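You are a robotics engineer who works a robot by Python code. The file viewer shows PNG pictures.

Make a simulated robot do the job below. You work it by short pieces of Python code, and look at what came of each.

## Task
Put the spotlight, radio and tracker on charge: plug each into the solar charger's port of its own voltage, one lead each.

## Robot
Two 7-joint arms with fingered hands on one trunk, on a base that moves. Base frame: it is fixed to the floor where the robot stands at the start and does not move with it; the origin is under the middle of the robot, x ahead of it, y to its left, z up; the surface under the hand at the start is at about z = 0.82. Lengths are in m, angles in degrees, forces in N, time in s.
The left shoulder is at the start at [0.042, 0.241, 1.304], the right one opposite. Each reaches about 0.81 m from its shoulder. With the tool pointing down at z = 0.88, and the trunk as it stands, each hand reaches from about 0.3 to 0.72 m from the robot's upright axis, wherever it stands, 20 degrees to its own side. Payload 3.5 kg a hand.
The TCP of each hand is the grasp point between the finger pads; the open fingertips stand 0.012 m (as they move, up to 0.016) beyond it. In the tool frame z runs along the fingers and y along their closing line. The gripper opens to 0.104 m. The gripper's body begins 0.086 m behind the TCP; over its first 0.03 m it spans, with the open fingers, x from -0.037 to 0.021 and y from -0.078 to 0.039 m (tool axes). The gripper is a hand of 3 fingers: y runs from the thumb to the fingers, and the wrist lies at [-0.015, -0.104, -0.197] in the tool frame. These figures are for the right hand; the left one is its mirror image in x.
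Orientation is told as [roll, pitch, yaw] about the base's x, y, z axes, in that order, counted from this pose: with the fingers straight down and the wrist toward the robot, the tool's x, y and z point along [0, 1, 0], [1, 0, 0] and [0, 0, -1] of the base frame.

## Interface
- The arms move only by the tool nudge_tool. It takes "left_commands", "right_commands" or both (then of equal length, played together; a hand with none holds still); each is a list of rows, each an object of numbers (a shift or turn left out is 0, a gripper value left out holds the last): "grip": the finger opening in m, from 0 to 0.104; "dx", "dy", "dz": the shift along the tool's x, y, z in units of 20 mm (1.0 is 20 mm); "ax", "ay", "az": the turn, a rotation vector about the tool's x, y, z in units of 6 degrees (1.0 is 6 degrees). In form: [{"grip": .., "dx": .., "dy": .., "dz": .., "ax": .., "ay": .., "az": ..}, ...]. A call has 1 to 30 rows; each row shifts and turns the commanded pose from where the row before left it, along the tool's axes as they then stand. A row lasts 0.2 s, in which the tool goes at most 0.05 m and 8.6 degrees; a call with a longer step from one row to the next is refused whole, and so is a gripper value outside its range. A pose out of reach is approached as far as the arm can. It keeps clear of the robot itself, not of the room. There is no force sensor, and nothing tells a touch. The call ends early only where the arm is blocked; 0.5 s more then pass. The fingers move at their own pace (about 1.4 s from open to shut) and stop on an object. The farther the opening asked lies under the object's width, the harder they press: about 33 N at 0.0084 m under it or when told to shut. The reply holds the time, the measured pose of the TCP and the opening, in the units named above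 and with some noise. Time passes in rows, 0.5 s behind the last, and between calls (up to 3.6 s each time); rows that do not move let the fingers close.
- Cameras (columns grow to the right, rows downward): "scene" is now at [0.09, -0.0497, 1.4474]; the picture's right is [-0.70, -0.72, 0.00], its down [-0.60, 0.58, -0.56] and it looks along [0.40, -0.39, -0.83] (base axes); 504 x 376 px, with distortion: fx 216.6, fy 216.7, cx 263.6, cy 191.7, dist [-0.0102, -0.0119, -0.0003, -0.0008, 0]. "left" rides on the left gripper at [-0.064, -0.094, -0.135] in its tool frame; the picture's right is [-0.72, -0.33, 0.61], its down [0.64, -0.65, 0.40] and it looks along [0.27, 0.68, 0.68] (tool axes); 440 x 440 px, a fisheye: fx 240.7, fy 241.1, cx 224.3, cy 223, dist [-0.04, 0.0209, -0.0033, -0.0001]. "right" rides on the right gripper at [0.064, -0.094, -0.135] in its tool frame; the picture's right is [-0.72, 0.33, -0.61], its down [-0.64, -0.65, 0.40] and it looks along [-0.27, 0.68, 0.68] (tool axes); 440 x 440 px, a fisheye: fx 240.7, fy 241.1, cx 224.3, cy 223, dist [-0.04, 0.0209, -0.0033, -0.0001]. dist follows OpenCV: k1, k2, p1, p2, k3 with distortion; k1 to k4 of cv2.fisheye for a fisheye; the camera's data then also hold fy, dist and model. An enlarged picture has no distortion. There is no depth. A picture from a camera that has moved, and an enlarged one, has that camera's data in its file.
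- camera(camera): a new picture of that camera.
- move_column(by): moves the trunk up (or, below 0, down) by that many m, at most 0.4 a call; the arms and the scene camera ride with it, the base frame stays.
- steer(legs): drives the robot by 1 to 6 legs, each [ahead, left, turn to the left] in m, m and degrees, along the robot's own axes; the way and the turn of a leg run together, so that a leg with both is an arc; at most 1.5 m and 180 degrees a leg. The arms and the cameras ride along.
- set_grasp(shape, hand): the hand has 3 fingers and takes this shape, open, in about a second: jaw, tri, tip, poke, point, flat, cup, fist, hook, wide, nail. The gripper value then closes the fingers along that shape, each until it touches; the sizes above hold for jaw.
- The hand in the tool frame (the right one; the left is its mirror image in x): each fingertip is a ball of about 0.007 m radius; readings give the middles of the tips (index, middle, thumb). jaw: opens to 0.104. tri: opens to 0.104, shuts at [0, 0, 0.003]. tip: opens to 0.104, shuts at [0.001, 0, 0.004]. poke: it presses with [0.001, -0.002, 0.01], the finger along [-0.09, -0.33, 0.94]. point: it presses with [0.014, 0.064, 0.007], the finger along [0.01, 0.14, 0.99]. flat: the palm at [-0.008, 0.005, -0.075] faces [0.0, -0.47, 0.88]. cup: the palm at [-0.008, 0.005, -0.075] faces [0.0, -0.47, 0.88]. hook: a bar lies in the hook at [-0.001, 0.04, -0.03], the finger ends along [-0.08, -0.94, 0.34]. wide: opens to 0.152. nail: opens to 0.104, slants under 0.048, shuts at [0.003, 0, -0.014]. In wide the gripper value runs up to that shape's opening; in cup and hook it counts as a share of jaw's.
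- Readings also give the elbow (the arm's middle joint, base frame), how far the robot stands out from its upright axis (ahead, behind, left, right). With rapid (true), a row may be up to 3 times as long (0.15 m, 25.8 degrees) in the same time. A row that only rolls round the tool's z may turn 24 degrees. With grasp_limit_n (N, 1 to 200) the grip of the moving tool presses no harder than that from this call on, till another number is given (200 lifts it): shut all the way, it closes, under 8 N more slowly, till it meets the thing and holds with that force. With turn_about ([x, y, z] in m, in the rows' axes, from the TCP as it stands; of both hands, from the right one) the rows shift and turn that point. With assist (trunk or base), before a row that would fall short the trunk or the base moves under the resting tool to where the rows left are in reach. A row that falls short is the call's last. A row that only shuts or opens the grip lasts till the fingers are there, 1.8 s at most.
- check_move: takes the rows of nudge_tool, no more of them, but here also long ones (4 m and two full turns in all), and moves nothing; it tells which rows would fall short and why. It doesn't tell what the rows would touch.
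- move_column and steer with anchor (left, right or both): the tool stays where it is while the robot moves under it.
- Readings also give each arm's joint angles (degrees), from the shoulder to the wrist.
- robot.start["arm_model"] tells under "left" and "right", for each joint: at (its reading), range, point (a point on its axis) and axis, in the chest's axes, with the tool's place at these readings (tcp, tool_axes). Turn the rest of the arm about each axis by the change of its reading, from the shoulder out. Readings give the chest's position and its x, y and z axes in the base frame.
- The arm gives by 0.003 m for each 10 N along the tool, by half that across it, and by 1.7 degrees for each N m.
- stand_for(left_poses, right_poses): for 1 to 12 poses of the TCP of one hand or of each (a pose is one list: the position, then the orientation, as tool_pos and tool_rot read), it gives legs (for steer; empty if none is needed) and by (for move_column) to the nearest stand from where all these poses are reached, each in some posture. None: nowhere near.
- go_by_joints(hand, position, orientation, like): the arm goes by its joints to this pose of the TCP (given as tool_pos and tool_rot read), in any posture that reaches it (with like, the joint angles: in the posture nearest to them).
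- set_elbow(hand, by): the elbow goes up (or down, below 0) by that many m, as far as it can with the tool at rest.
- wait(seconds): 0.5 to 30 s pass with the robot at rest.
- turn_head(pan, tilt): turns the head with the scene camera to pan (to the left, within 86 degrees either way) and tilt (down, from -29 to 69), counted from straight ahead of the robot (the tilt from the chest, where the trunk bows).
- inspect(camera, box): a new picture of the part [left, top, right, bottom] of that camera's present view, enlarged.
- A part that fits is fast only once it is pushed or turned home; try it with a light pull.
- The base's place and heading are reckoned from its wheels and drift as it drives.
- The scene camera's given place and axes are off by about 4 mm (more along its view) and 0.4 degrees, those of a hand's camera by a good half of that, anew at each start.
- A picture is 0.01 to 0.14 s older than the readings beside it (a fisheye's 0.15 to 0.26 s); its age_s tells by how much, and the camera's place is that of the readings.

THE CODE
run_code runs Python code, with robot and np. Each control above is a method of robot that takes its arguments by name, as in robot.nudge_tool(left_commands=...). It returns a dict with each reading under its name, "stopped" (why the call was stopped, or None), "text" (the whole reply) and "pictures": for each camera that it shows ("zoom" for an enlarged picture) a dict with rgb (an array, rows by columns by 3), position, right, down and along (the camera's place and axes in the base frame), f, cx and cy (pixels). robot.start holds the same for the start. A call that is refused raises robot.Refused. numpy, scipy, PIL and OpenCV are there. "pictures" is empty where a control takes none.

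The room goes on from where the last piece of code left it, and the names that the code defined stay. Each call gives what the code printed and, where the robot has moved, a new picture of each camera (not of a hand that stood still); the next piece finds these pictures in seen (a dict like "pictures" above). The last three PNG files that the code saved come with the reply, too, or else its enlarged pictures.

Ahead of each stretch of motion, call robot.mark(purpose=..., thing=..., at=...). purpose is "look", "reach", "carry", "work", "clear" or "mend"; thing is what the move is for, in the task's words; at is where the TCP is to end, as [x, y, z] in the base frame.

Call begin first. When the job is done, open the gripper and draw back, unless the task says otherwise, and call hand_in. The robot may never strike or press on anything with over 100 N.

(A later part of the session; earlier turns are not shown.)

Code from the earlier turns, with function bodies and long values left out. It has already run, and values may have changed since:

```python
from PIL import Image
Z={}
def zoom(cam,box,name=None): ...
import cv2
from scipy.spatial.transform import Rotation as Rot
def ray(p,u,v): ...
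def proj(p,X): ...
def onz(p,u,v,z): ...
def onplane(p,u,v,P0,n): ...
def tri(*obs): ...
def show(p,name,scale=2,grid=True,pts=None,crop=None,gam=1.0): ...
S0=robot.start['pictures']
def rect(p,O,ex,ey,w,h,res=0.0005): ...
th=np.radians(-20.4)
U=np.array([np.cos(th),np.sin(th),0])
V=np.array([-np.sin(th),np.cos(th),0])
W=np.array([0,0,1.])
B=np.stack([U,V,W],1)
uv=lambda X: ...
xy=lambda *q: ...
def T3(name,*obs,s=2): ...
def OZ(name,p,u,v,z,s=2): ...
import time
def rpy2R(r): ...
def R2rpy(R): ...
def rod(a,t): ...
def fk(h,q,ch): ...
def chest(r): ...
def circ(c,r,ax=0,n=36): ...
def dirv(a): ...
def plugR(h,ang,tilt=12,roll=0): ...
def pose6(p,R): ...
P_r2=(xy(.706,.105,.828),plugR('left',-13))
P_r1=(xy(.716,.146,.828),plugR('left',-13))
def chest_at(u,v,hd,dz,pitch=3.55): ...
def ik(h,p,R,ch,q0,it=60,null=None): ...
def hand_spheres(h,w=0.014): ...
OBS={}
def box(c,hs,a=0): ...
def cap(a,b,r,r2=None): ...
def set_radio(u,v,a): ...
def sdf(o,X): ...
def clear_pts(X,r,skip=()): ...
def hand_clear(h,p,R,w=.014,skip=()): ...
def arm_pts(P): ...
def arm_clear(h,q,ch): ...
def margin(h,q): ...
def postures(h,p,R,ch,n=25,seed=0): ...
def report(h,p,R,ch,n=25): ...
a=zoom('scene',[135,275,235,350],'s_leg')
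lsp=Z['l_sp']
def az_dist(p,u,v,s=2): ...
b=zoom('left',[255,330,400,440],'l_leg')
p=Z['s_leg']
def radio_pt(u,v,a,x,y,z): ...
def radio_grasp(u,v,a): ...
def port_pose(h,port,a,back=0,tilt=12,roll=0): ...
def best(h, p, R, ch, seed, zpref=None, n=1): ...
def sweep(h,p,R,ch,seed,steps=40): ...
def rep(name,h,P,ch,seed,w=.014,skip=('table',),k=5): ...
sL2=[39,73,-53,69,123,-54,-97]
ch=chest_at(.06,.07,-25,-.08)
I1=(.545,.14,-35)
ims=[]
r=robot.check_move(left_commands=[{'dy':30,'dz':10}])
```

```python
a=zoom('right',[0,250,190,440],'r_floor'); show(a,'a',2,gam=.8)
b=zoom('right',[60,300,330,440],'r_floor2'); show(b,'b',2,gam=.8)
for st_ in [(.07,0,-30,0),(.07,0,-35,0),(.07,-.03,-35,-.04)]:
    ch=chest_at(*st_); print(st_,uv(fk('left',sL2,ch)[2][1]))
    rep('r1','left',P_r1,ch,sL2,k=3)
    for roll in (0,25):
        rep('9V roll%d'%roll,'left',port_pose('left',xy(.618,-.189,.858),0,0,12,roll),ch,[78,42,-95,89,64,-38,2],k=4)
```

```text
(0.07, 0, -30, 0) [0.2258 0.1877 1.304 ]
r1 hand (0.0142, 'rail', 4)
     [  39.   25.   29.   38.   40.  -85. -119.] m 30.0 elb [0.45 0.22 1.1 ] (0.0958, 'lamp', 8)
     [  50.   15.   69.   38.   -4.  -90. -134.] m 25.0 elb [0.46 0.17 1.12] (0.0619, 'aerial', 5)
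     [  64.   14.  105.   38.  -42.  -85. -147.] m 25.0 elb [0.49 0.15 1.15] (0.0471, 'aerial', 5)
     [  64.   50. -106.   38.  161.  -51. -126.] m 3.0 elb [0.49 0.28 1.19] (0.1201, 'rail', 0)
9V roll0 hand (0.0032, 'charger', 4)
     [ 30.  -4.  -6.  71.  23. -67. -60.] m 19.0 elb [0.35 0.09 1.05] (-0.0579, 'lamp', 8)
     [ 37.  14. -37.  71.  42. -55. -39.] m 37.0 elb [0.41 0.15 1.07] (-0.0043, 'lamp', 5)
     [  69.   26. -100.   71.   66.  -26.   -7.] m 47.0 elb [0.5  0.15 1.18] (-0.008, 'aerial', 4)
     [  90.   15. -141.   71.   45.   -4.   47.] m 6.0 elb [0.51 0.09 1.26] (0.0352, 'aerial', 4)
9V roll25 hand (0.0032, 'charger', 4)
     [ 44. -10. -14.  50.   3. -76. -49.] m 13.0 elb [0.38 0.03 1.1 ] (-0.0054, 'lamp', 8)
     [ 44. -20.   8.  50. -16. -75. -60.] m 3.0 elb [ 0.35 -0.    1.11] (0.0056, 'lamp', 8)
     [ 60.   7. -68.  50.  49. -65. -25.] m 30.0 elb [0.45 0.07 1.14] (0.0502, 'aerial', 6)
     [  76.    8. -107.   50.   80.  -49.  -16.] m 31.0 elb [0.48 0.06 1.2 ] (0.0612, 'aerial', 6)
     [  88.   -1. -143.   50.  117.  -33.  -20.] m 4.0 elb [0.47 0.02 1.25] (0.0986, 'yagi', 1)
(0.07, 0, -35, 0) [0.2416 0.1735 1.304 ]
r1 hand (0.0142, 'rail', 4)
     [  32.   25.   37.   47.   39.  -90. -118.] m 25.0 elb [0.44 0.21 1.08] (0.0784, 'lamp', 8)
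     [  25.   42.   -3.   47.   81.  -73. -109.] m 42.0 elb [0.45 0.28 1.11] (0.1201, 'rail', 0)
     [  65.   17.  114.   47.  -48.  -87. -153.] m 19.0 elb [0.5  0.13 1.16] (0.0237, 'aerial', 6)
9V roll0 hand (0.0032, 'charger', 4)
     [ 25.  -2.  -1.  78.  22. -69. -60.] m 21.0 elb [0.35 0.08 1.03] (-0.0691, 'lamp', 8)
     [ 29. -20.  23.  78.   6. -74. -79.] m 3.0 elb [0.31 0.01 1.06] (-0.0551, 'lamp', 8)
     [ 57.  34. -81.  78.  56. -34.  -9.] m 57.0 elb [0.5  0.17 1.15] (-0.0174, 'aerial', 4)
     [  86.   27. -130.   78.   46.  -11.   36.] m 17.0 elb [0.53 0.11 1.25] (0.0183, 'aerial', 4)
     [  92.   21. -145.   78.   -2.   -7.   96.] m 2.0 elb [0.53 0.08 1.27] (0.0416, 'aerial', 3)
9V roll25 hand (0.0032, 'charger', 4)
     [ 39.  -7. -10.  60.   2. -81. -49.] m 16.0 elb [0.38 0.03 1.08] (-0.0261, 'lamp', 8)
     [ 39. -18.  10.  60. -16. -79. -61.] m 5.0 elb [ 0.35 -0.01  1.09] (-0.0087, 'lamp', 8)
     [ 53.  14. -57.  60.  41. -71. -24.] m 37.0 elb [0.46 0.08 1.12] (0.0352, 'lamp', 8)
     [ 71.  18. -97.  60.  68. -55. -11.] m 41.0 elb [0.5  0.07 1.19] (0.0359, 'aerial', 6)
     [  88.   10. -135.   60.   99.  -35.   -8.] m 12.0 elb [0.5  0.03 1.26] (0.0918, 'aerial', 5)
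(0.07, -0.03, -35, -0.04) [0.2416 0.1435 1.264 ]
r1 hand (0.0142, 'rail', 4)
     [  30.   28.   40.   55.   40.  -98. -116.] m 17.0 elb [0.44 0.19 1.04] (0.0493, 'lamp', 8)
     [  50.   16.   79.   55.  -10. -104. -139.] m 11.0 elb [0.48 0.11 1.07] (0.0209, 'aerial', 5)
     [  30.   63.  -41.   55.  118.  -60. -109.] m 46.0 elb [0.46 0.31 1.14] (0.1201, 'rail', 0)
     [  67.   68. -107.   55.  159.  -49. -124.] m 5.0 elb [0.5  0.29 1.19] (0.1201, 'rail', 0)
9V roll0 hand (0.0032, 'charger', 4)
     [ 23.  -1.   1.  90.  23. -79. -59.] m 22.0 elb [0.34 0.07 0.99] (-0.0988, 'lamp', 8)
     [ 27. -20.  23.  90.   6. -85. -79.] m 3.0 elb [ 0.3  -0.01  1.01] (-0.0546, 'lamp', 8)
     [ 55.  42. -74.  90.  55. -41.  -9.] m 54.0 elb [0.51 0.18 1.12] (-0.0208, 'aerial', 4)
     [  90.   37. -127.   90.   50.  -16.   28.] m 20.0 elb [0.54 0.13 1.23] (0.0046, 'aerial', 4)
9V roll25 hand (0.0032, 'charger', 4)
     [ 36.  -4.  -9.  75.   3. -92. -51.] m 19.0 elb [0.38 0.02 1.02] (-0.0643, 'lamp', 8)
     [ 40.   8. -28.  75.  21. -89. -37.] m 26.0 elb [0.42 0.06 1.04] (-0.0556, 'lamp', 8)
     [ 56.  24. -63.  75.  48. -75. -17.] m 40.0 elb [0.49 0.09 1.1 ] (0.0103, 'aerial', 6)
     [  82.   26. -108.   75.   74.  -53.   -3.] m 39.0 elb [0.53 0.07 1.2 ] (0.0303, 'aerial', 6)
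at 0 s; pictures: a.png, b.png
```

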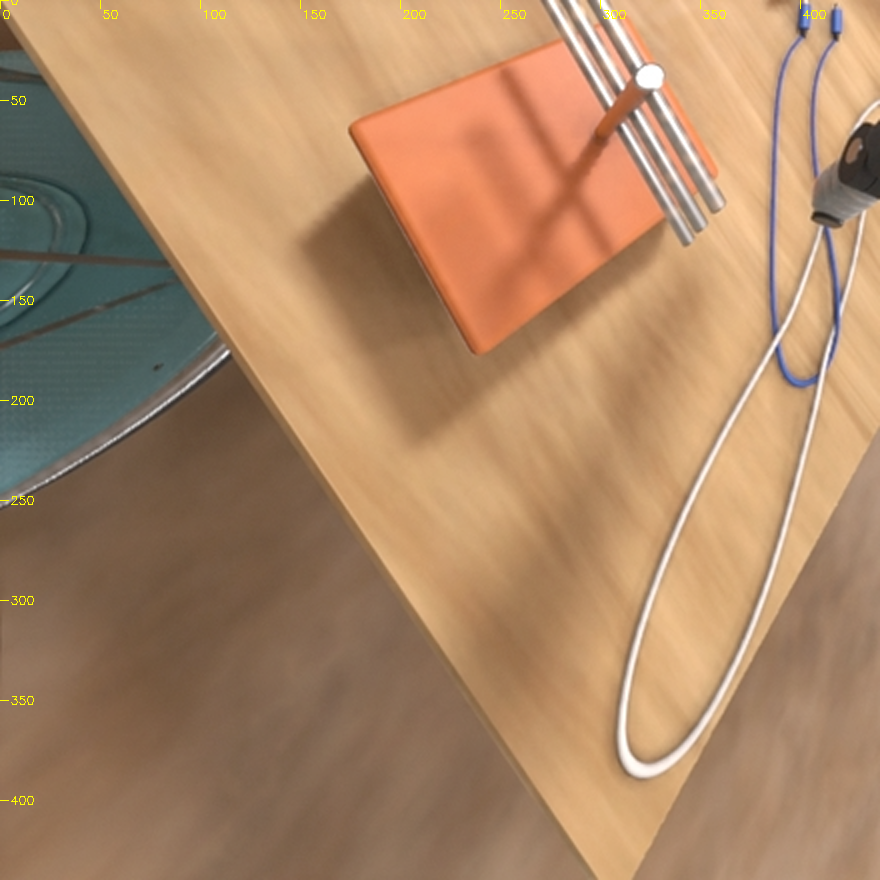

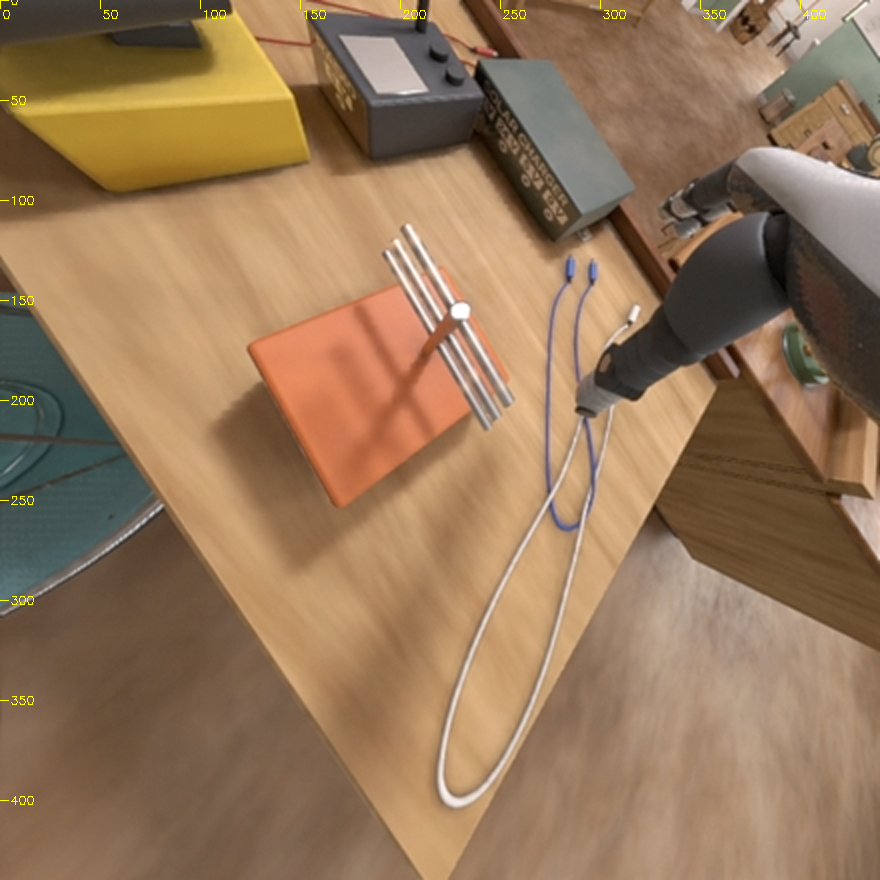

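```python
O=np.zeros(3)
def set_frame(th_,O_):
    global th,U,V,B,O
    th=th_; U=np.array([np.cos(th),np.sin(th),0]);V=np.array([-np.sin(th),np.cos(th),0]);B=np.stack([U,V,W],1);O=np.array(O_,float)
def uv(X): return (np.array(X)-O)@B
def xy(*q): return B@np.array(q if len(q)==3 else q[0],float)+O
ST=dict(robot.start); STAND=0
def upd(r,quiet=False):
    for k,v in r.items():
        if k not in('pictures','text'): ST[k]=v
    if r.get('stopped'): print('STOPPED',r['stopped'],r['text'][:600])
    return r
def meas(h): return np.array(ST[h+'_tool_pos']),rpy2R(ST[h+'_tool_rot'])
def leg_to(u,v,hd):
    x,y,a=ST['robot x, y, heading']; t=np.radians(hd)+th-np.radians(a); d=rod(W,-np.radians(a))@(xy(u,v,0)-np.array([x,y,0]))
    M=np.array([[np.sin(t)/t,-(1-np.cos(t))/t],[(1-np.cos(t))/t,np.sin(t)/t]]) if abs(t)>1e-4 else np.eye(2)
    s=np.linalg.solve(M,d[:2]); return [float(s[0]),float(s[1]),float(np.degrees(t))]
def where():
    x,y,a=ST['robot x, y, heading']; print('base',uv([x,y,0])[:2],round(a-np.degrees(th),1),'chest z',ST['chest position'][2])
def status(h):
    p,R=meas(h); q=np.array(ST[h+'_joint angles'])
    print(h,'uvz',uv(p),'rot',ST[h+'_tool_rot'],'w',ST[h+'_gripper_width'],'q',q,'elb',uv(ST[h+'_elbow']),arm_clear(h,q,chest(ST)))
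Z0=dict(Z)
robot.mark(purpose='reach',thing='red lead for the radio',at=[float(v) for v in xy(.706,.105,.828)])
lg=leg_to(.07,0,-32); print(lg)
r=upd(robot.steer(legs=[lg])); STAND=1; print(r['text']); where()
r=upd(robot.turn_head(pan=30,tilt=48))
```

```text
[0.07063642614865413, 0.0056686201291848495, -52.4]
time_s: 2.8
left_tool_pos: [0.2811, -0.4437, 1.2806]
left_tool_rot: [0.0, -0.1, -52.6]
left_gripper_width: 0.1036
left_shape: jaw
left_fingertips: [[-0.0057, 0.0576, 0.0032], [0.011, 0.0594, 0.0042], [0.0003, -0.0592, 0.0021]]
left_joint angles: [96.3, -8.7, -58.1, 81.8, 46.6, -115.2, 70.3]
left_elbow: [0.4025, -0.1877, 1.3336]
right_tool_pos: [-0.096, -0.5681, 1.139]
right_tool_rot: [0.0, 0.0, -52.7]
right_gripper_width: 0.1037
right_shape: jaw
right_fingertips: [[0.0064, 0.0578, 0.0023], [-0.011, 0.0594, 0.0039], [0.0001, -0.0591, 0.0017]]
right_joint angles: [6.4, 146.5, -43.4, 129.3, 35.0, 5.4, 92.6]
right_elbow: [-0.2415, -0.3204, 1.5467]
trunk travel left (down, up): [-0.399, 0.355]
robot x, y, heading: [0.0609, -0.0247, -52.7]
stands out: [0.542, 0.24, 0.301, 0.518]
chest position: [0.0761, -0.0426, 1.3051]
chest axes: [[0.6054, -0.7935, -0.0621], [0.795, 0.6066, -0.0002], [0.0378, -0.0492, 0.9981]]
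head pan, tilt: [-44.1, 56.3]
base [ 0.0657 -0.0019] -32.3 chest z 1.3051
at 5 s; pictures: scene, right, left
```

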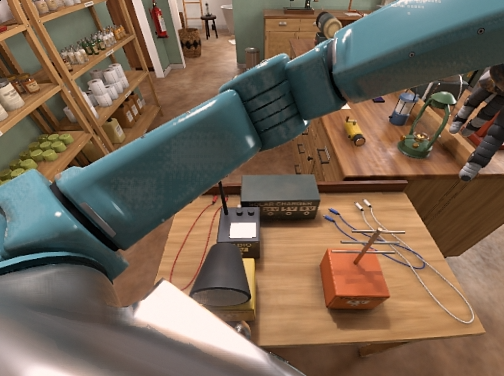

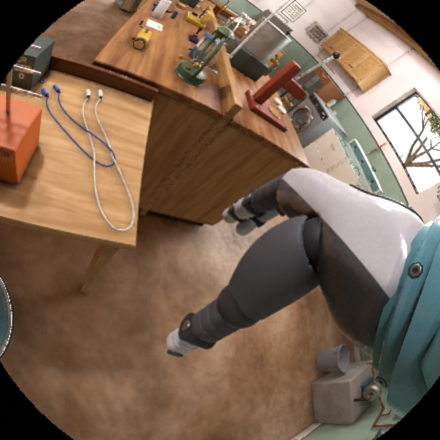

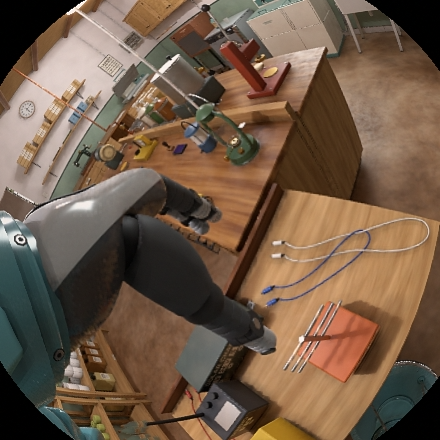

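```python
PICS=[]
def cam_now(cam):
    return robot.camera(camera=cam)['pictures'][cam]
def zat(cam,X,half=36,name=None,full=None):
    full=full or cam_now(cam); c=proj(full,X); H,Wd=full['rgb'].shape[:2]
    hx=half*Wd/H; hy=half
    x0=int(round(np.clip(c[0]-hx,0,Wd-2*hx))); y0=int(round(np.clip(c[1]-hy,0,H-2*hy)))
    p=zoom(cam,[x0,y0,min(Wd,int(x0+2*hx)),min(H,int(y0+2*hy))],name); p['cam']=cam; p['stand']=STAND; p['ST']=dict(ST); return p
for k,p in Z0.items():
    p['cam']={'s':'scene','l':'left','r':'right'}[k[0]]; p['stand']=0; p['ST']=dict(robot.start)
a=zat('scene',xy(.62,-.1,.88),33,'s1_ch'); show(a,'a',2,gam=.7,pts=[xy(.618,v,.858) for v in(-.064,-.1265,-.189)])
b=zat('left',xy(.62,-.1,.88),55,'l1_ch'); show(b,'b',2,gam=.7,pts=[xy(.618,v,.858) for v in(-.064,-.1265,-.189)])
c=zat('right',xy(.55,-.3,.86),55,'r1_ch'); show(c,'c',2,gam=.7,pts=[xy(.618,v,.858) for v in(-.064,-.1265,-.189)])
```

```text
at 5 s; pictures: a.png, b.png, c.png
```

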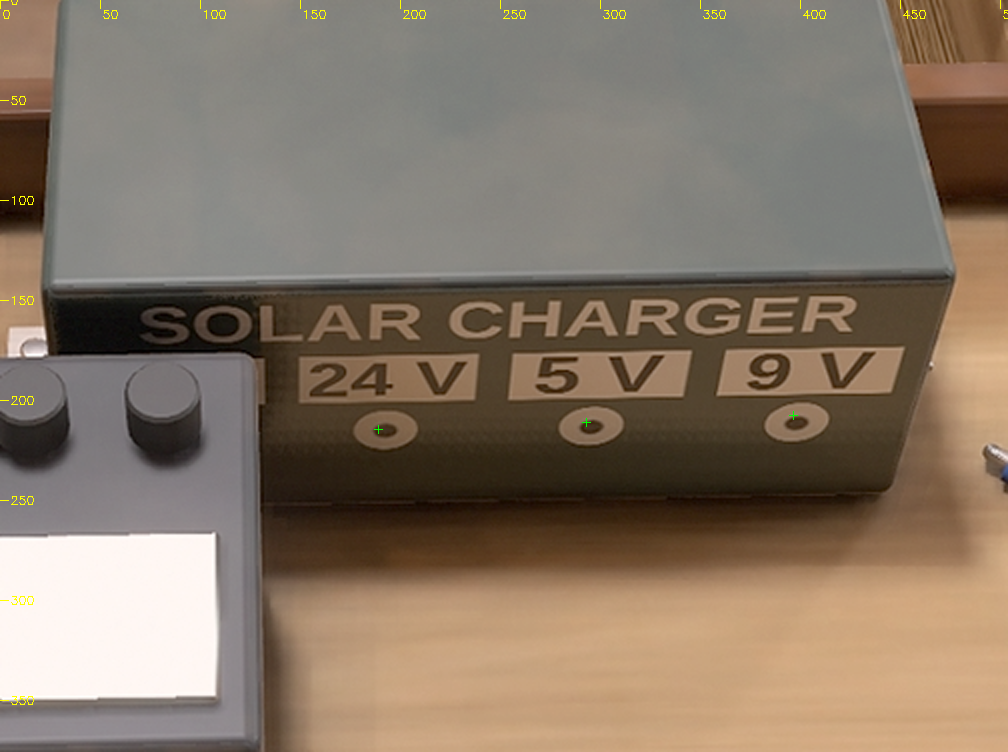

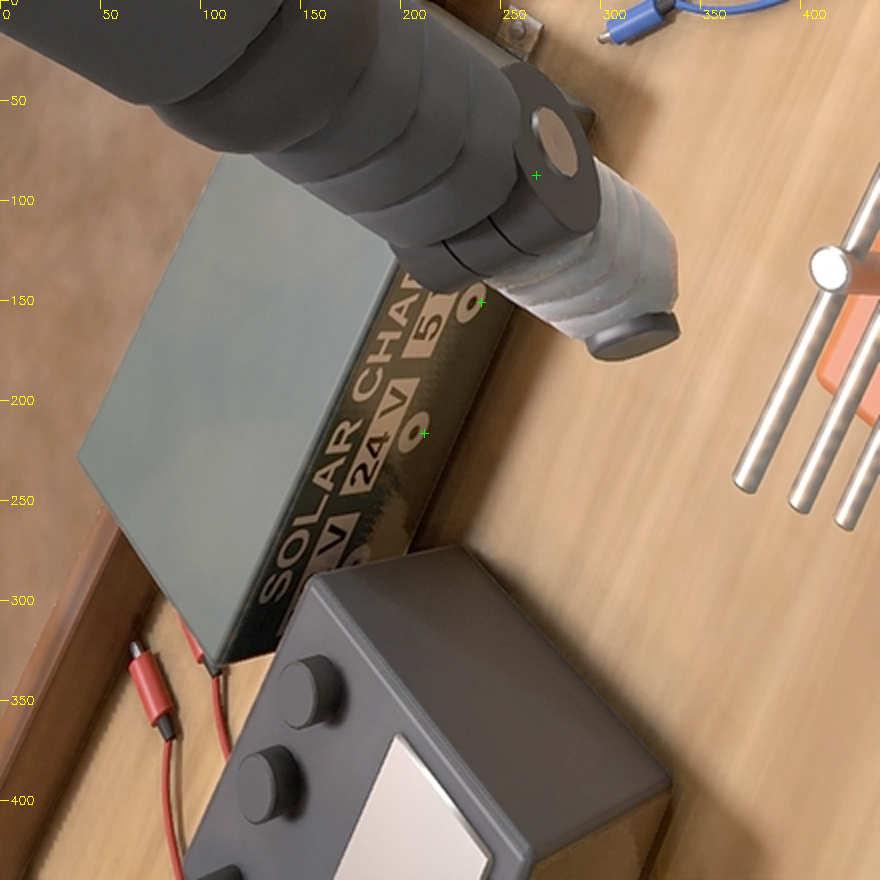

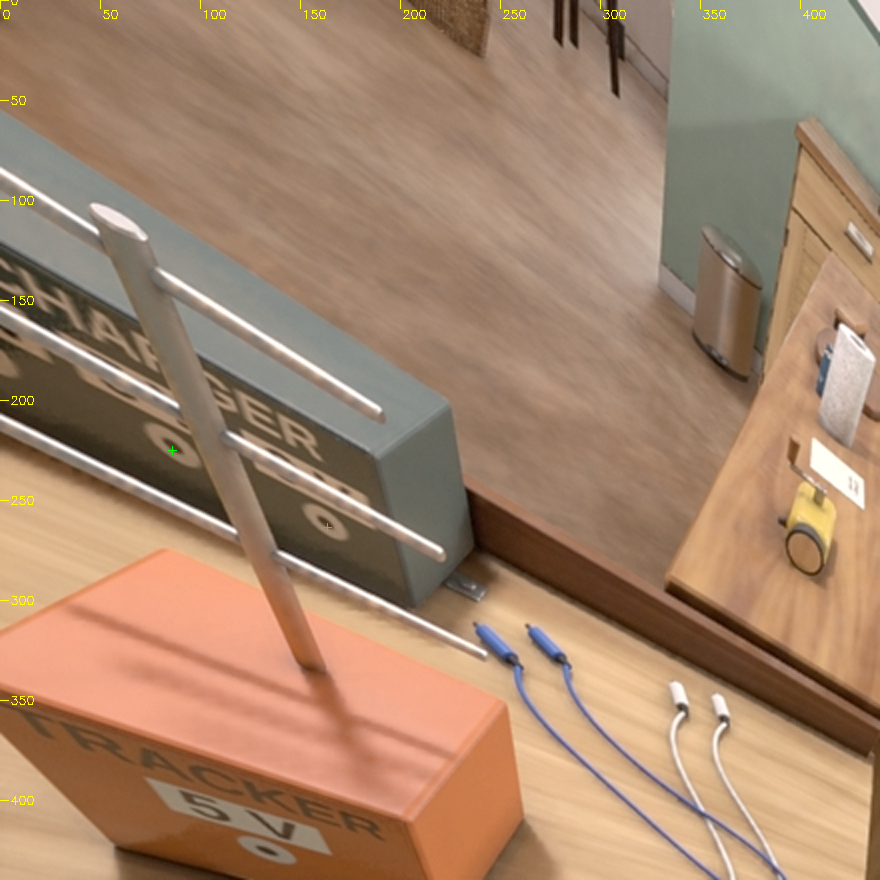

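```python
a=zat('scene',xy(.62,.09,.87),33,'s1_red'); show(a,'a',2,gam=.8)
b=zat('left',xy(.60,-.36,.83),50,'l1_pl'); show(b,'b',2,gam=.9)
c=zat('scene',xy(.52,-.33,.9),45,'s1_pl'); show(c,'c',2,gam=.9)
```

```text
at 5 s; pictures: a.png, b.png, c.png
```

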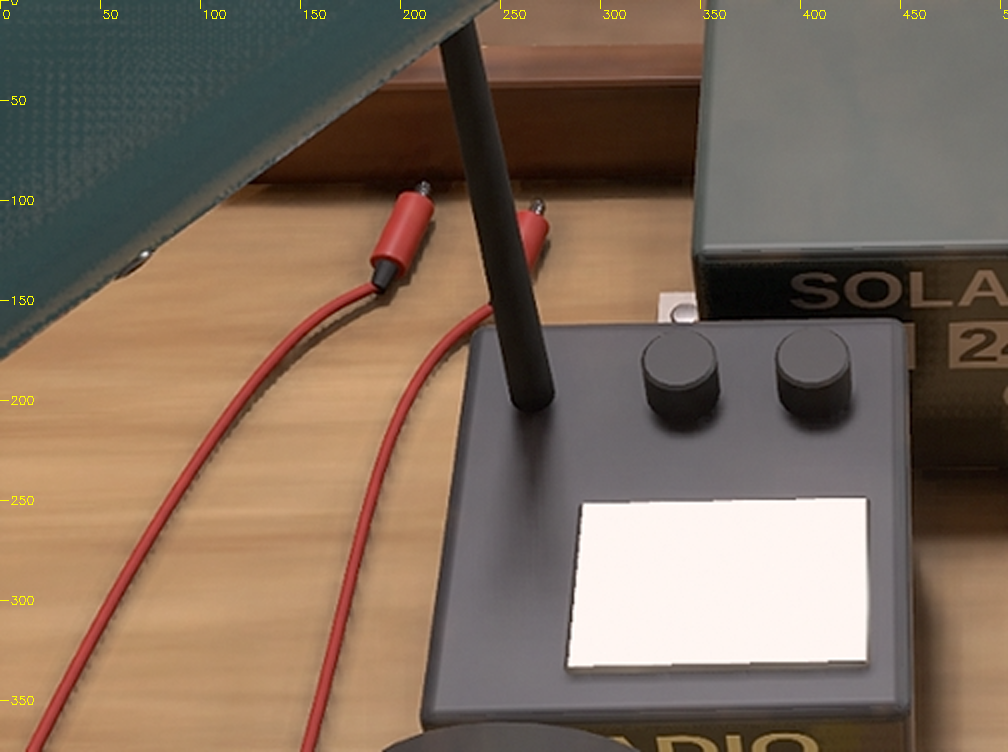

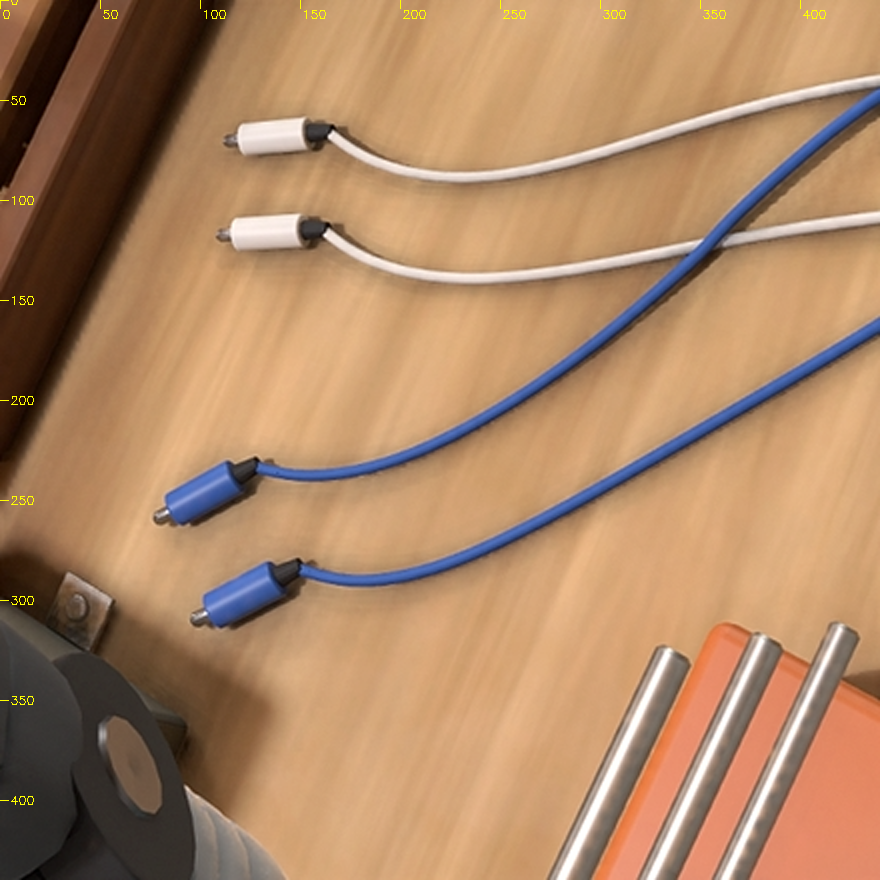

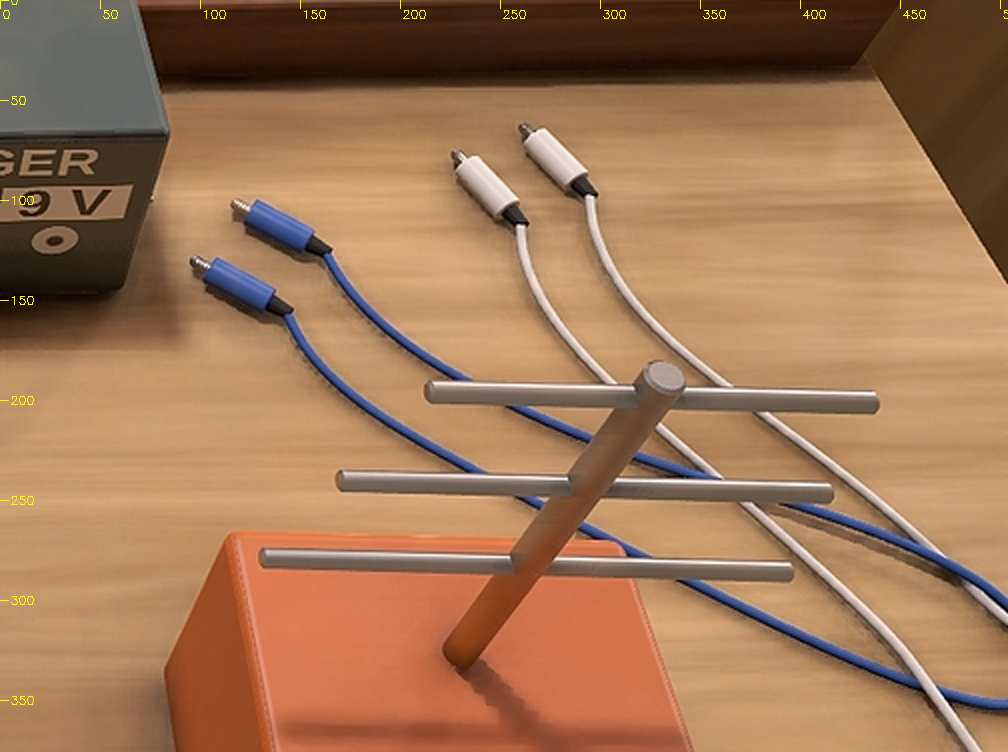

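```python
a=zat('left',xy(.56,.05,.9),40,'l1_ra'); show(a,'a',2,gam=.8)
b=zat('scene',xy(.34,-.27,.9),33,'s1_tr'); show(b,'b',2,gam=.8)
c=zat('left',xy(.4,-.27,.97),45,'l1_tr'); show(c,'c',2,gam=.9)
```

```text
at 5 s; pictures: a.png, b.png, c.png
```

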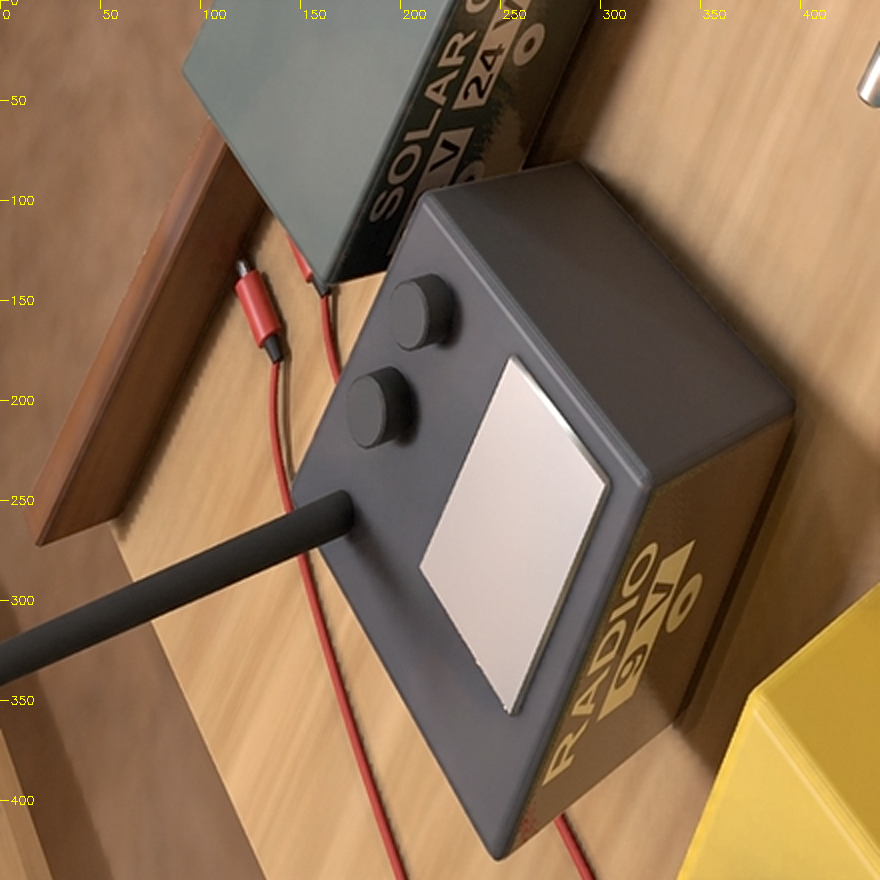

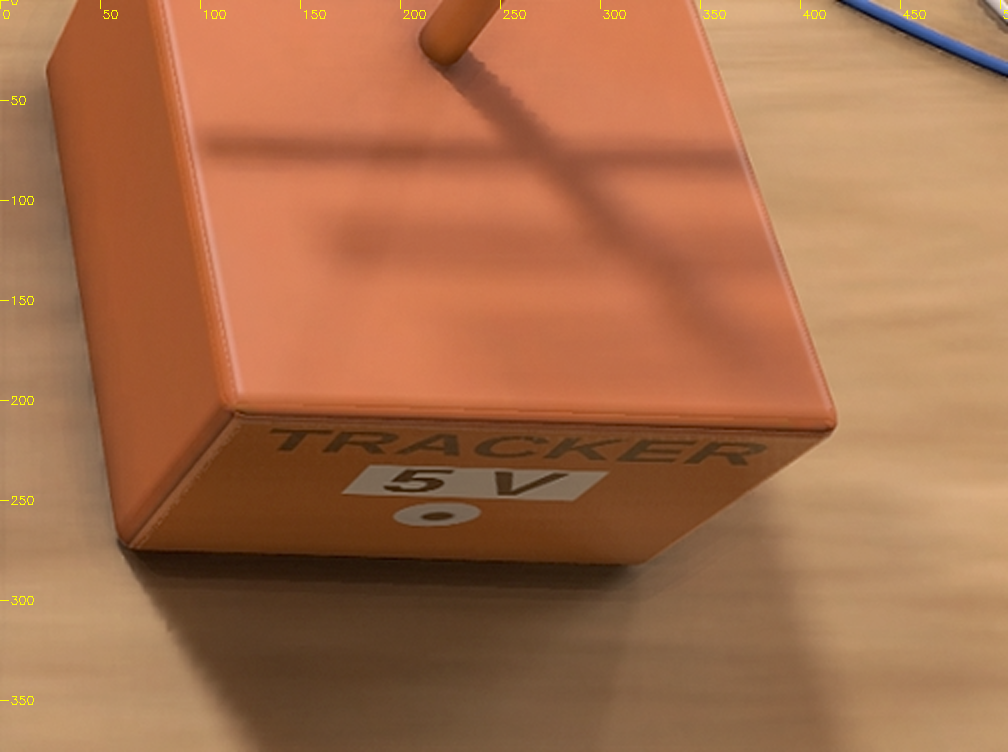

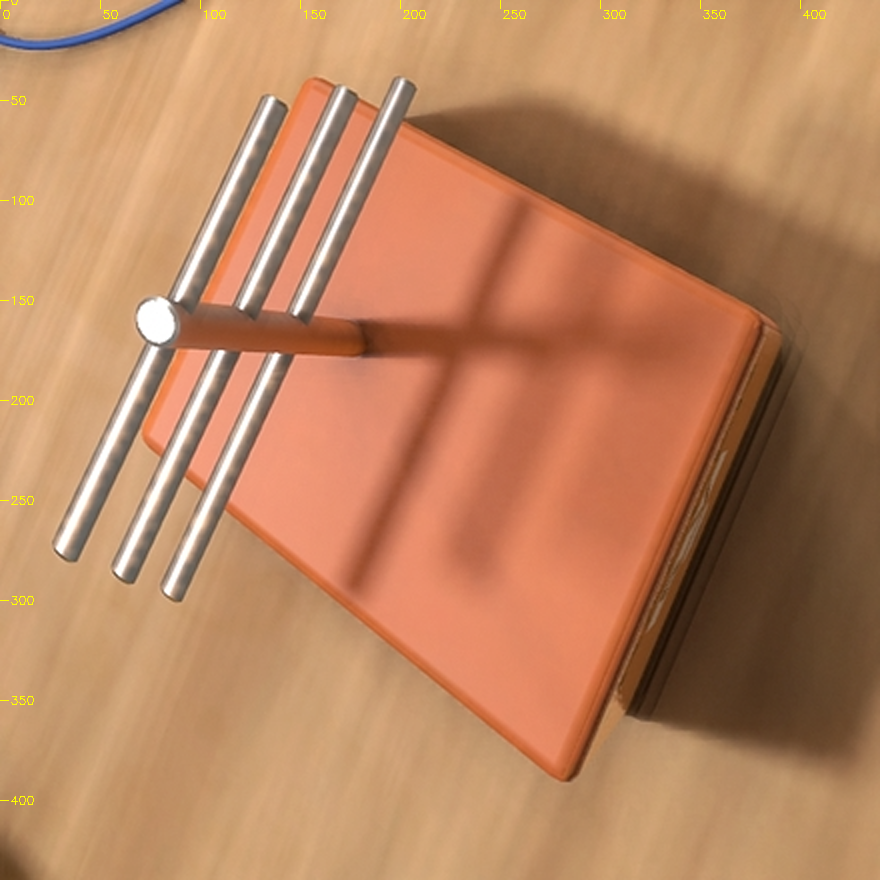

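```python
from scipy.optimize import least_squares
OB=[]
def add(pn,s=2,sig=1.0,**kw):
    p=Z[pn] if isinstance(pn,str) else pn
    for n,(u,v) in kw.items(): OB.append((p,n,(u+.5)/s-.5,(v+.5)/s-.5,sig))
add('s_ch',p24=(483,526),p5=(632,480),p9=(775,435),kL=(199,559),kR=(301,526),wBL=(160,679),wBR=(376,611),wFR=(413,718))
add('l_ch',p24=(348,569),p5=(496,525),p9=(668,475),kL=(145,658),kR=(225,636),wBL=(125,746),wBR=(296,707),wFR=(345,814),wFL=(161,848))
add('r_ch',p24=(338,469),p5=(417,588),p9=(496,706),kL=(116,128),kR=(170,208),wBR=(79,279),r1=(274,143),scr=(624,772))
add('l_ra',p24=(465,33),kL=(175,160),kR=(289,128),wBL=(147,289),wBR=(391,231),wFR=(463,384),wFL=(197,432),pR=(328,493))
add('r_ra',pR=(465,523),wBL=(581,387),wBR=(655,501),wFR=(546,508),wFL=(462,382),p24=(820,623),p5=(869,696),r1=(779,417))
add('r_blue',b1=(313,344),b2=(503,372),scr=(445,57))
add('s_pl',b1=(124,339),b2=(154,254),w1=(391,134),w2=(465,78),mast=(586,170))
add('s_tr',p9=(101,230),mast=(509,130),pT=(500,631))
add('r_tr',mast=(601,136))
add('l_red',r2=(379,307),kL=(729,552),wBL=(679,789))
add('s1_ch',p24=(385,430),p5=(591,426),p9=(796,422),kR=(162,391),wBR=(215,533),wFR=(217,697))
add('l1_ch',p24=(414,432),kL=(262,785),kR=(304,693),wBR=(399,736),r1=(151,683),b1=(635,21),scr=(517,29),mast=(828,268))
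add('r1_ch',p9=(324,521),pT=(268,850),b1=(495,643),b2=(546,643),mast=(119,221))
add('s1_red',r1=(402,233),kL=(679,358),kR=(813,357),wBL=(583,504),wBR=(866,499),wFR=(867,660),wFL=(568,665))
add('l1_pl',b1=(242,595),b2=(202,493),w1=(267,232),w2=(273,135),scr=(76,607))
add('s1_pl',b1=(240,286),b2=(279,227),w1=(486,187),w2=(555,159),mast=(663,377),p9=(54,241))
add('l1_ra',p24=(528,44),kL=(366,408),kR=(410,314),wBR=(512,356),wFR=(607,484),wFL=(510,711),wBL=(421,566),pR=(683,602),r1=(256,308))
add('s1_tr',pT=(436,515)); add('l1_tr',mast=(155,320))
CAL={c:np.zeros(6) for c in('scene','left','right')}; DR={0:np.zeros(3)}; LM={}
def camframe(p):
    if p['cam']=='scene': return np.stack([p['right'],p['down'],p['along']],1)
    return rpy2R(p['ST'][p['cam']+'_tool_rot'])
def fix(p,cal=None,dr=None):
    # the picture with its mount error taken out; in the present base frame, or with dr in stand 0's frame
    c=(cal or CAL)[p['cam']]; F=p.setdefault('F',camframe(p)); q=dict(p)
    n=np.linalg.norm(c[3:]); Rw=F@(rod(c[3:]/n,n) if n>0 else np.eye(3))@F.T; pos=p['position']+F@c[:3]
    if dr is not None:
        Rz=rod(W,dr[2]); Rw=Rz@Rw; pos=Rz@pos+np.array([dr[0],dr[1],0])
    q['position']=pos
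    for k in('right','down','along'): q[k]=Rw@p[k]
    return q
th0=np.radians(-20.4); B0=rod(W,th0)
def ba(verbose=True):
    names=sorted({o[1] for o in OB}); names=[n for n in names if sum(o[1]==n for o in OB)>1]; ob=[o for o in OB if o[1] in names]
    stands=sorted({o[0]['stand'] for o in ob}-{0}); cams=list(CAL)
    for n in names:
        if n not in LM: LM[n]=tri(*[(fix(o[0],dr=DR.get(o[0]['stand'],np.zeros(3))),o[2],o[3]) for o in ob if o[1]==n])[0]
    G={}
    for o in ob: G.setdefault(id(o[0]),[]).append(o)
    views=sorted({(o[0]['cam'],o[0]['ST']['time_s']) for o in ob}); nv=len(views)
    x0=np.r_[np.concatenate([CAL[c] for c in cams]),np.concatenate([DR.get(s,np.zeros(3)) for s in stands]),np.concatenate([LM[n] for n in names]),np.zeros(6*nv)]
    def un(x):
        cal={c:x[6*i:6*i+6] for i,c in enumerate(cams)}; k=18; dr={0:np.zeros(3)}
        for s in stands: dr[s]=x[k:k+3]; k+=3
        return cal,dr,{n:x[k+3*i:k+3*i+3] for i,n in enumerate(names)},dict(zip(views,x[len(x)-6*nv:].reshape(-1,6)))
    def res(x,det=False):
        cal,dr,lm,vw=un(x); r=[]; D=[]
        for g in G.values():
            p=g[0][0]; q=fix(p,{p['cam']:cal[p['cam']]+vw[(p['cam'],p['ST']['time_s'])]},dr[p['stand']])
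            e=(np.atleast_2d(proj(q,[lm[o[1]] for o in g]))-np.array([o[2:4] for o in g]))/np.array([[o[4]] for o in g]); r.append(e.ravel())
            if det: D+=[(np.hypot(*ee).round(1),o[1],p['cam'],p['ST']['time_s']) for ee,o in zip(e,g)]
        if det: return D
        for c in cams: r.append(cal[c]/(np.r_[[.004]*3,[.007]*3] if c=='scene' else np.r_[[.002]*3,[.004]*3]))
        for s in stands: r.append(dr[s]/[.02,.02,.03])
        for v in vw.values(): r.append(v/np.r_[[.0003]*3,[.0008]*3])
        return np.concatenate(r)
    s=least_squares(res,x0,x_scale=1e-3,loss='soft_l1',f_scale=2,max_nfev=15); cal,dr,lm,vw=un(s.x)
    CAL.update(cal); DR.update(dr); LM.update(lm); sd=np.sqrt(np.diag(np.linalg.inv(s.jac.T@s.jac)))
    if verbose:
        for i,c in enumerate(cams): print(c,(cal[c][:3]*1000).round(1),np.degrees(cal[c][3:]).round(2),'sd',(sd[6*i:6*i+3]*1000).round(1))
        print({k:(v[:2].round(4),np.degrees(v[2]).round(2)) for k,v in dr.items()}); print('worst',sorted(res(s.x,True))[::-1][:6])
    use_stand(STAND)
def use_stand(s):
    d=DR.get(s,DR[max(DR)]); set_frame(th0-d[2],-rod(W,-d[2])@np.array([d[0],d[1],0]))
def L(n): return LM[n]@B0      # landmark in table axes
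t0=time.time(); ba(); print(time.time()-t0)
for n in LM: print(n,L(n))
```

```text
scene [-0.4 -1.7 -3.4] [ 0.14 -0.19 -0.42] sd [1.6 1.5 1.5]
left [-0.3 -1.2  0.6] [0.11 0.01 0.07] sd [1.2 1.4 1.5]
right [-0.6  0.1  0.4] [ 0.04  0.24 -0.08] sd [1.6 1.3 1.5]
{0: (array([0., 0.]), np.float64(0.0)), 1: (array([-0.0024,  0.0009]), np.float64(0.04))}
worst [(np.float64(3.0), 'kR', 'left', 4.7), (np.float64(2.5), 'kR', 'right', 0.0), (np.float64(2.4), 'kL', 'left', 4.7), (np.float64(2.3), 'kL', 'right', 0.0), (np.float64(1.8), 'kL', 'scene', 0.0), (np.float64(1.5), 'r1', 'left', 4.7)]
7.294446706771851
b1 [ 0.6129 -0.2716  0.8302]
b2 [ 0.6435 -0.2965  0.8299]
kL [0.5692 0.0346 0.9455]
kR [ 0.5681 -0.0004  0.9465]
mast [ 0.4042 -0.267   1.0894]
p24 [ 0.6151 -0.0633  0.8639]
p5 [ 0.6146 -0.1252  0.864 ]
p9 [ 0.614  -0.1868  0.8642]
pR [0.4723 0.0361 0.8638]
pT [ 0.322  -0.2621  0.8637]
r1 [0.7153 0.1435 0.8275]
scr [ 0.6729 -0.237   0.8309]
w1 [ 0.6641 -0.396   0.8286]
w2 [ 0.6794 -0.4332  0.8282]
wBL [0.5329 0.0584 0.934 ]
wBR [ 0.5324 -0.0139  0.9336]
wFL [0.4859 0.0586 0.9341]
wFR [ 0.485  -0.0136  0.9343]
at 5 s; pictures: none, as the robot has not moved
```

```python
from scipy.interpolate import CubicSpline,PchipInterpolator
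from scipy.spatial.transform import RotationSpline,Slerp
ZT=.822
for k in ('table','rail','charger','spot','trk','yagi'): OBS[k][1][2]+=.004
OBS['charger'][1][0]=.675; OBS['rail'][1][0]=.755
def set_radio(u,v,a):
    c,s=np.cos(np.radians(a)),np.sin(np.radians(a)); Lc=lambda x,y,z:(u+c*x-s*y,v+s*x+c*y,z)
    OBS['radio']=box((u,v,.877),(.06,.06,.055),a); OBS['aerial']=cap(Lc(.037,.04,.93),Lc(.037,.04,1.112),.005)
    OBS['knobs']=cap(Lc(.037,0,.937),Lc(.037,-.035,.937),.012)
set_radio(.5325,.035,0)
CMD={}
def sync(h): CMD[h]=meas(h)
sync('left'); sync('right')
def path(start,wps,vmax=.04,wmax=7.,n=None):
    Ps=np.array([start[0]]+[w[0] for w in wps]); Rs=Rot.from_matrix(np.array([start[1]]+[w[1] for w in wps]))
    seg=[max(np.linalg.norm(Ps[i+1]-Ps[i])/vmax,np.degrees((Rs[i].inv()*Rs[i+1]).magnitude())/wmax,1e-3) for i in range(len(wps))]
    s=np.r_[0,np.cumsum(seg)]
    fp=PchipInterpolator(s,Ps@B) if len(wps)>1 else (lambda t:(Ps[0]+np.outer(t/s[-1],Ps[1]-Ps[0]))@B)
    fr=Slerp(s,Rs); tt=np.linspace(0,s[-1],400); PP=fp(tt)@B.T; RR=fr(tt)
    d=np.maximum(np.linalg.norm(np.diff(PP,axis=0),axis=1)/vmax,np.degrees((RR[:-1].inv()*RR[1:]).magnitude())/wmax)+1e-9
    c=np.r_[0,np.cumsum(d)]; n=n or int(np.ceil(c[-1]+(1.5 if c[-1]>2 else 0)))
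    v=np.minimum(1,np.minimum(np.arange(n)+.5,n-np.arange(n)-.5)/1.5); f=np.cumsum(v)/v.sum()
    ti=np.clip(np.interp(f*c[-1],c,tt),0,s[-1]); return [(p,R) for p,R in zip(fp(ti)@B.T,fr(ti).as_matrix())]
def rows_of(start,poses,grip=None):
    p,R=start; rows=[]
    for i,(q,Q) in enumerate(poses):
        d=R.T@(q-p)/.02; a=np.degrees(Rot.from_matrix(R.T@Q).as_rotvec())/6
        row=dict(zip(('dx','dy','dz','ax','ay','az'),[float(x) for x in np.r_[d,a]]))
        g=grip[i] if isinstance(grip,(list,np.ndarray)) else grip
        if g is not None: row['grip']=float(g)
        rows.append(row); p,R=q,Q
    return rows
def sim(h,poses,w=.014,skip=(),q=None,ch=None,every=3):
    ch=ch or chest(ST); q=np.array(ST[h+'_joint angles'] if q is None else q,float); worst=[(9,),(9,)]
    for i,(p,R) in enumerate(poses):
        q,e=ik(h,p,R,ch,q,40); hc=hand_clear(h,p,R,w,skip); ac=arm_clear(h,q,ch); worst=[min(worst[0],hc+(i,)),min(worst[1],ac+(i,))]
        if every and (i%every==0 or i==len(poses)-1): print(i,uv(p).round(3),q.round(0),'e',round(e,4),'elb',uv(fk(h,q,ch)[2][3]).round(2),hc,ac)
    print('rows',len(poses),'worst hand',worst[0],'arm',worst[1]); return q
def check(h,poses):
    t=robot.check_move(**{h+'_commands':rows_of(CMD[h],poses[:30])})['text']; print('check:',t.split('\n')[0][:500])
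def run(h,poses,grip=None,**kw):
    for k in range(0,len(poses),30):
        ps=poses[k:k+30]; g=grip[k:k+30] if isinstance(grip,(list,np.ndarray)) else grip
        r=upd(robot.nudge_tool(**{h+'_commands':rows_of(CMD[h],ps,g)},**kw))
        if r['stopped']: sync(h); status(h); return r
        CMD[h]=ps[-1]
    p,R=meas(h); status(h); print('  lag uvz mm',((p-CMD[h][0])@B*1000).round(1),'deg',(np.degrees(Rot.from_matrix(R@CMD[h][1].T).as_rotvec())@B).round(2)); return r
def mark(purpose,thing,at): robot.mark(purpose=purpose,thing=thing,at=[float(v) for v in at])
Rg=plugR('left',-13,12)
wps=[(xy(.58,-.02,1.21),plugR('left',12,6)),(xy(.675,.125,1.09),plugR('left',-10,12)),(xy(.698,.107,.92),Rg)]
ps=path(CMD['left'],wps); sim('left',ps,.04); check('left',ps)
```

```text
0 [ 0.421 -0.307  1.281] [  96.   -5.  -58.   86.   49. -115.   70.] e 0.0 elb [ 0.45 -0.02  1.33] (0.173, 'yagi', 8) (0.1965, 'lamp', 13)
3 [ 0.473 -0.207  1.27 ] [  89.   16.  -52.  108.   57. -113.   56.] e 0.0 elb [0.51 0.07 1.3 ] (0.1672, 'yagi', 8) (0.1269, 'aerial', 8)
6 [ 0.527 -0.111  1.244] [  78.   38.  -41.  119.   68. -103.   33.] e 0.0 elb [0.53 0.19 1.26] (0.1876, 'yagi', 0) (0.1254, 'aerial', 8)
9 [ 0.581 -0.018  1.209] [ 64.  57. -30. 116.  82. -90.   0.] e 0.0 elb [0.5  0.3  1.24] (0.1022, 'aerial', 8) (0.1826, 'aerial', 4)
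12 [0.633 0.071 1.162] [ 45.  73. -21. 107.  96. -78. -33.] e 0.0 elb [0.45 0.37 1.25] (0.068, 'aerial', 0) (0.2088, 'aerial', 2)
15 [0.678 0.125 1.08 ] [ 32.  74. -20.  92. 104. -73. -67.] e 0.0 elb [0.44 0.39 1.24] (0.0659, 'aerial', 3) (0.1922, 'aerial', 1)
18 [0.696 0.117 0.969] [ 30.  63. -25.  78.  98. -68. -81.] e 0.0 elb [0.44 0.35 1.18] (0.0591, 'charger', 4) (0.1413, 'aerial', 1)
20 [0.698 0.107 0.92 ] [ 30.  57. -27.  71.  96. -65. -86.] e 0.0 elb [0.45 0.33 1.16] (0.0296, 'charger', 5) (0.1246, 'aerial', 2)
rows 21 worst hand (0.0296, 'charger', 5, 20) arm (0.1145, 'aerial', 8, 5)
check: every row is in reach
at 5 s; pictures: scene
```

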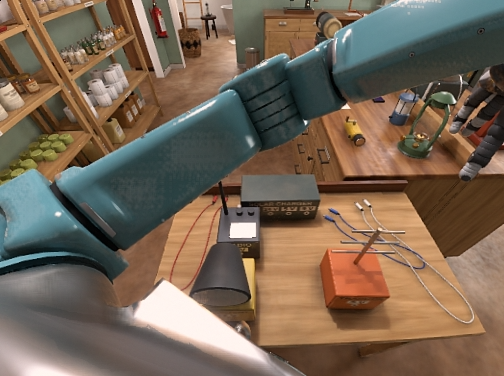

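```python
mark('reach','red lead for the radio',xy(.706,.105,.83))
ps=path(CMD['left'],[(xy(.585,-.01,1.205),plugR('left',11,6))])
r=run('left',ps,grip=.028); print(ST['left_fingertips'],ST['chest position'])
f=cam_now('left')
a=zat('left',xy(.615,-.125,.87),60,'l2_ch',f); show(fix(a),'a',2,gam=.7,pts=[xy(L(n)) for n in('p24','p5','p9')])
b=zat('left',xy(.68,.11,.83),50,'l2_red',f); show(fix(b),'b',2,gam=.8)
c=zat('left',xy(.53,.02,.93),60,'l2_ra',f); show(fix(c),'c',2,gam=.8)
```

```text
left uvz [ 0.5835 -0.0099  1.2076] rot [6.0, 0.0, -99.5] w 0.0305 q [ 80.4  67.5 -52.9 116.   90.9 -77.6  -1.2] elb [0.4889 0.3349 1.287 ] (0.2141, 'lamp', 14)
  lag uvz mm [-1.5  0.1  2.6] deg [ 0.    0.   -0.06]
[[-0.0057, 0.0216, 0.0036], [0.0114, 0.0212, 0.0029], [0.0002, -0.0229, 0.0035]] [0.0761, -0.0421, 1.3025]
at 7 s; pictures: scene, left, a.png, b.png, c.png
```

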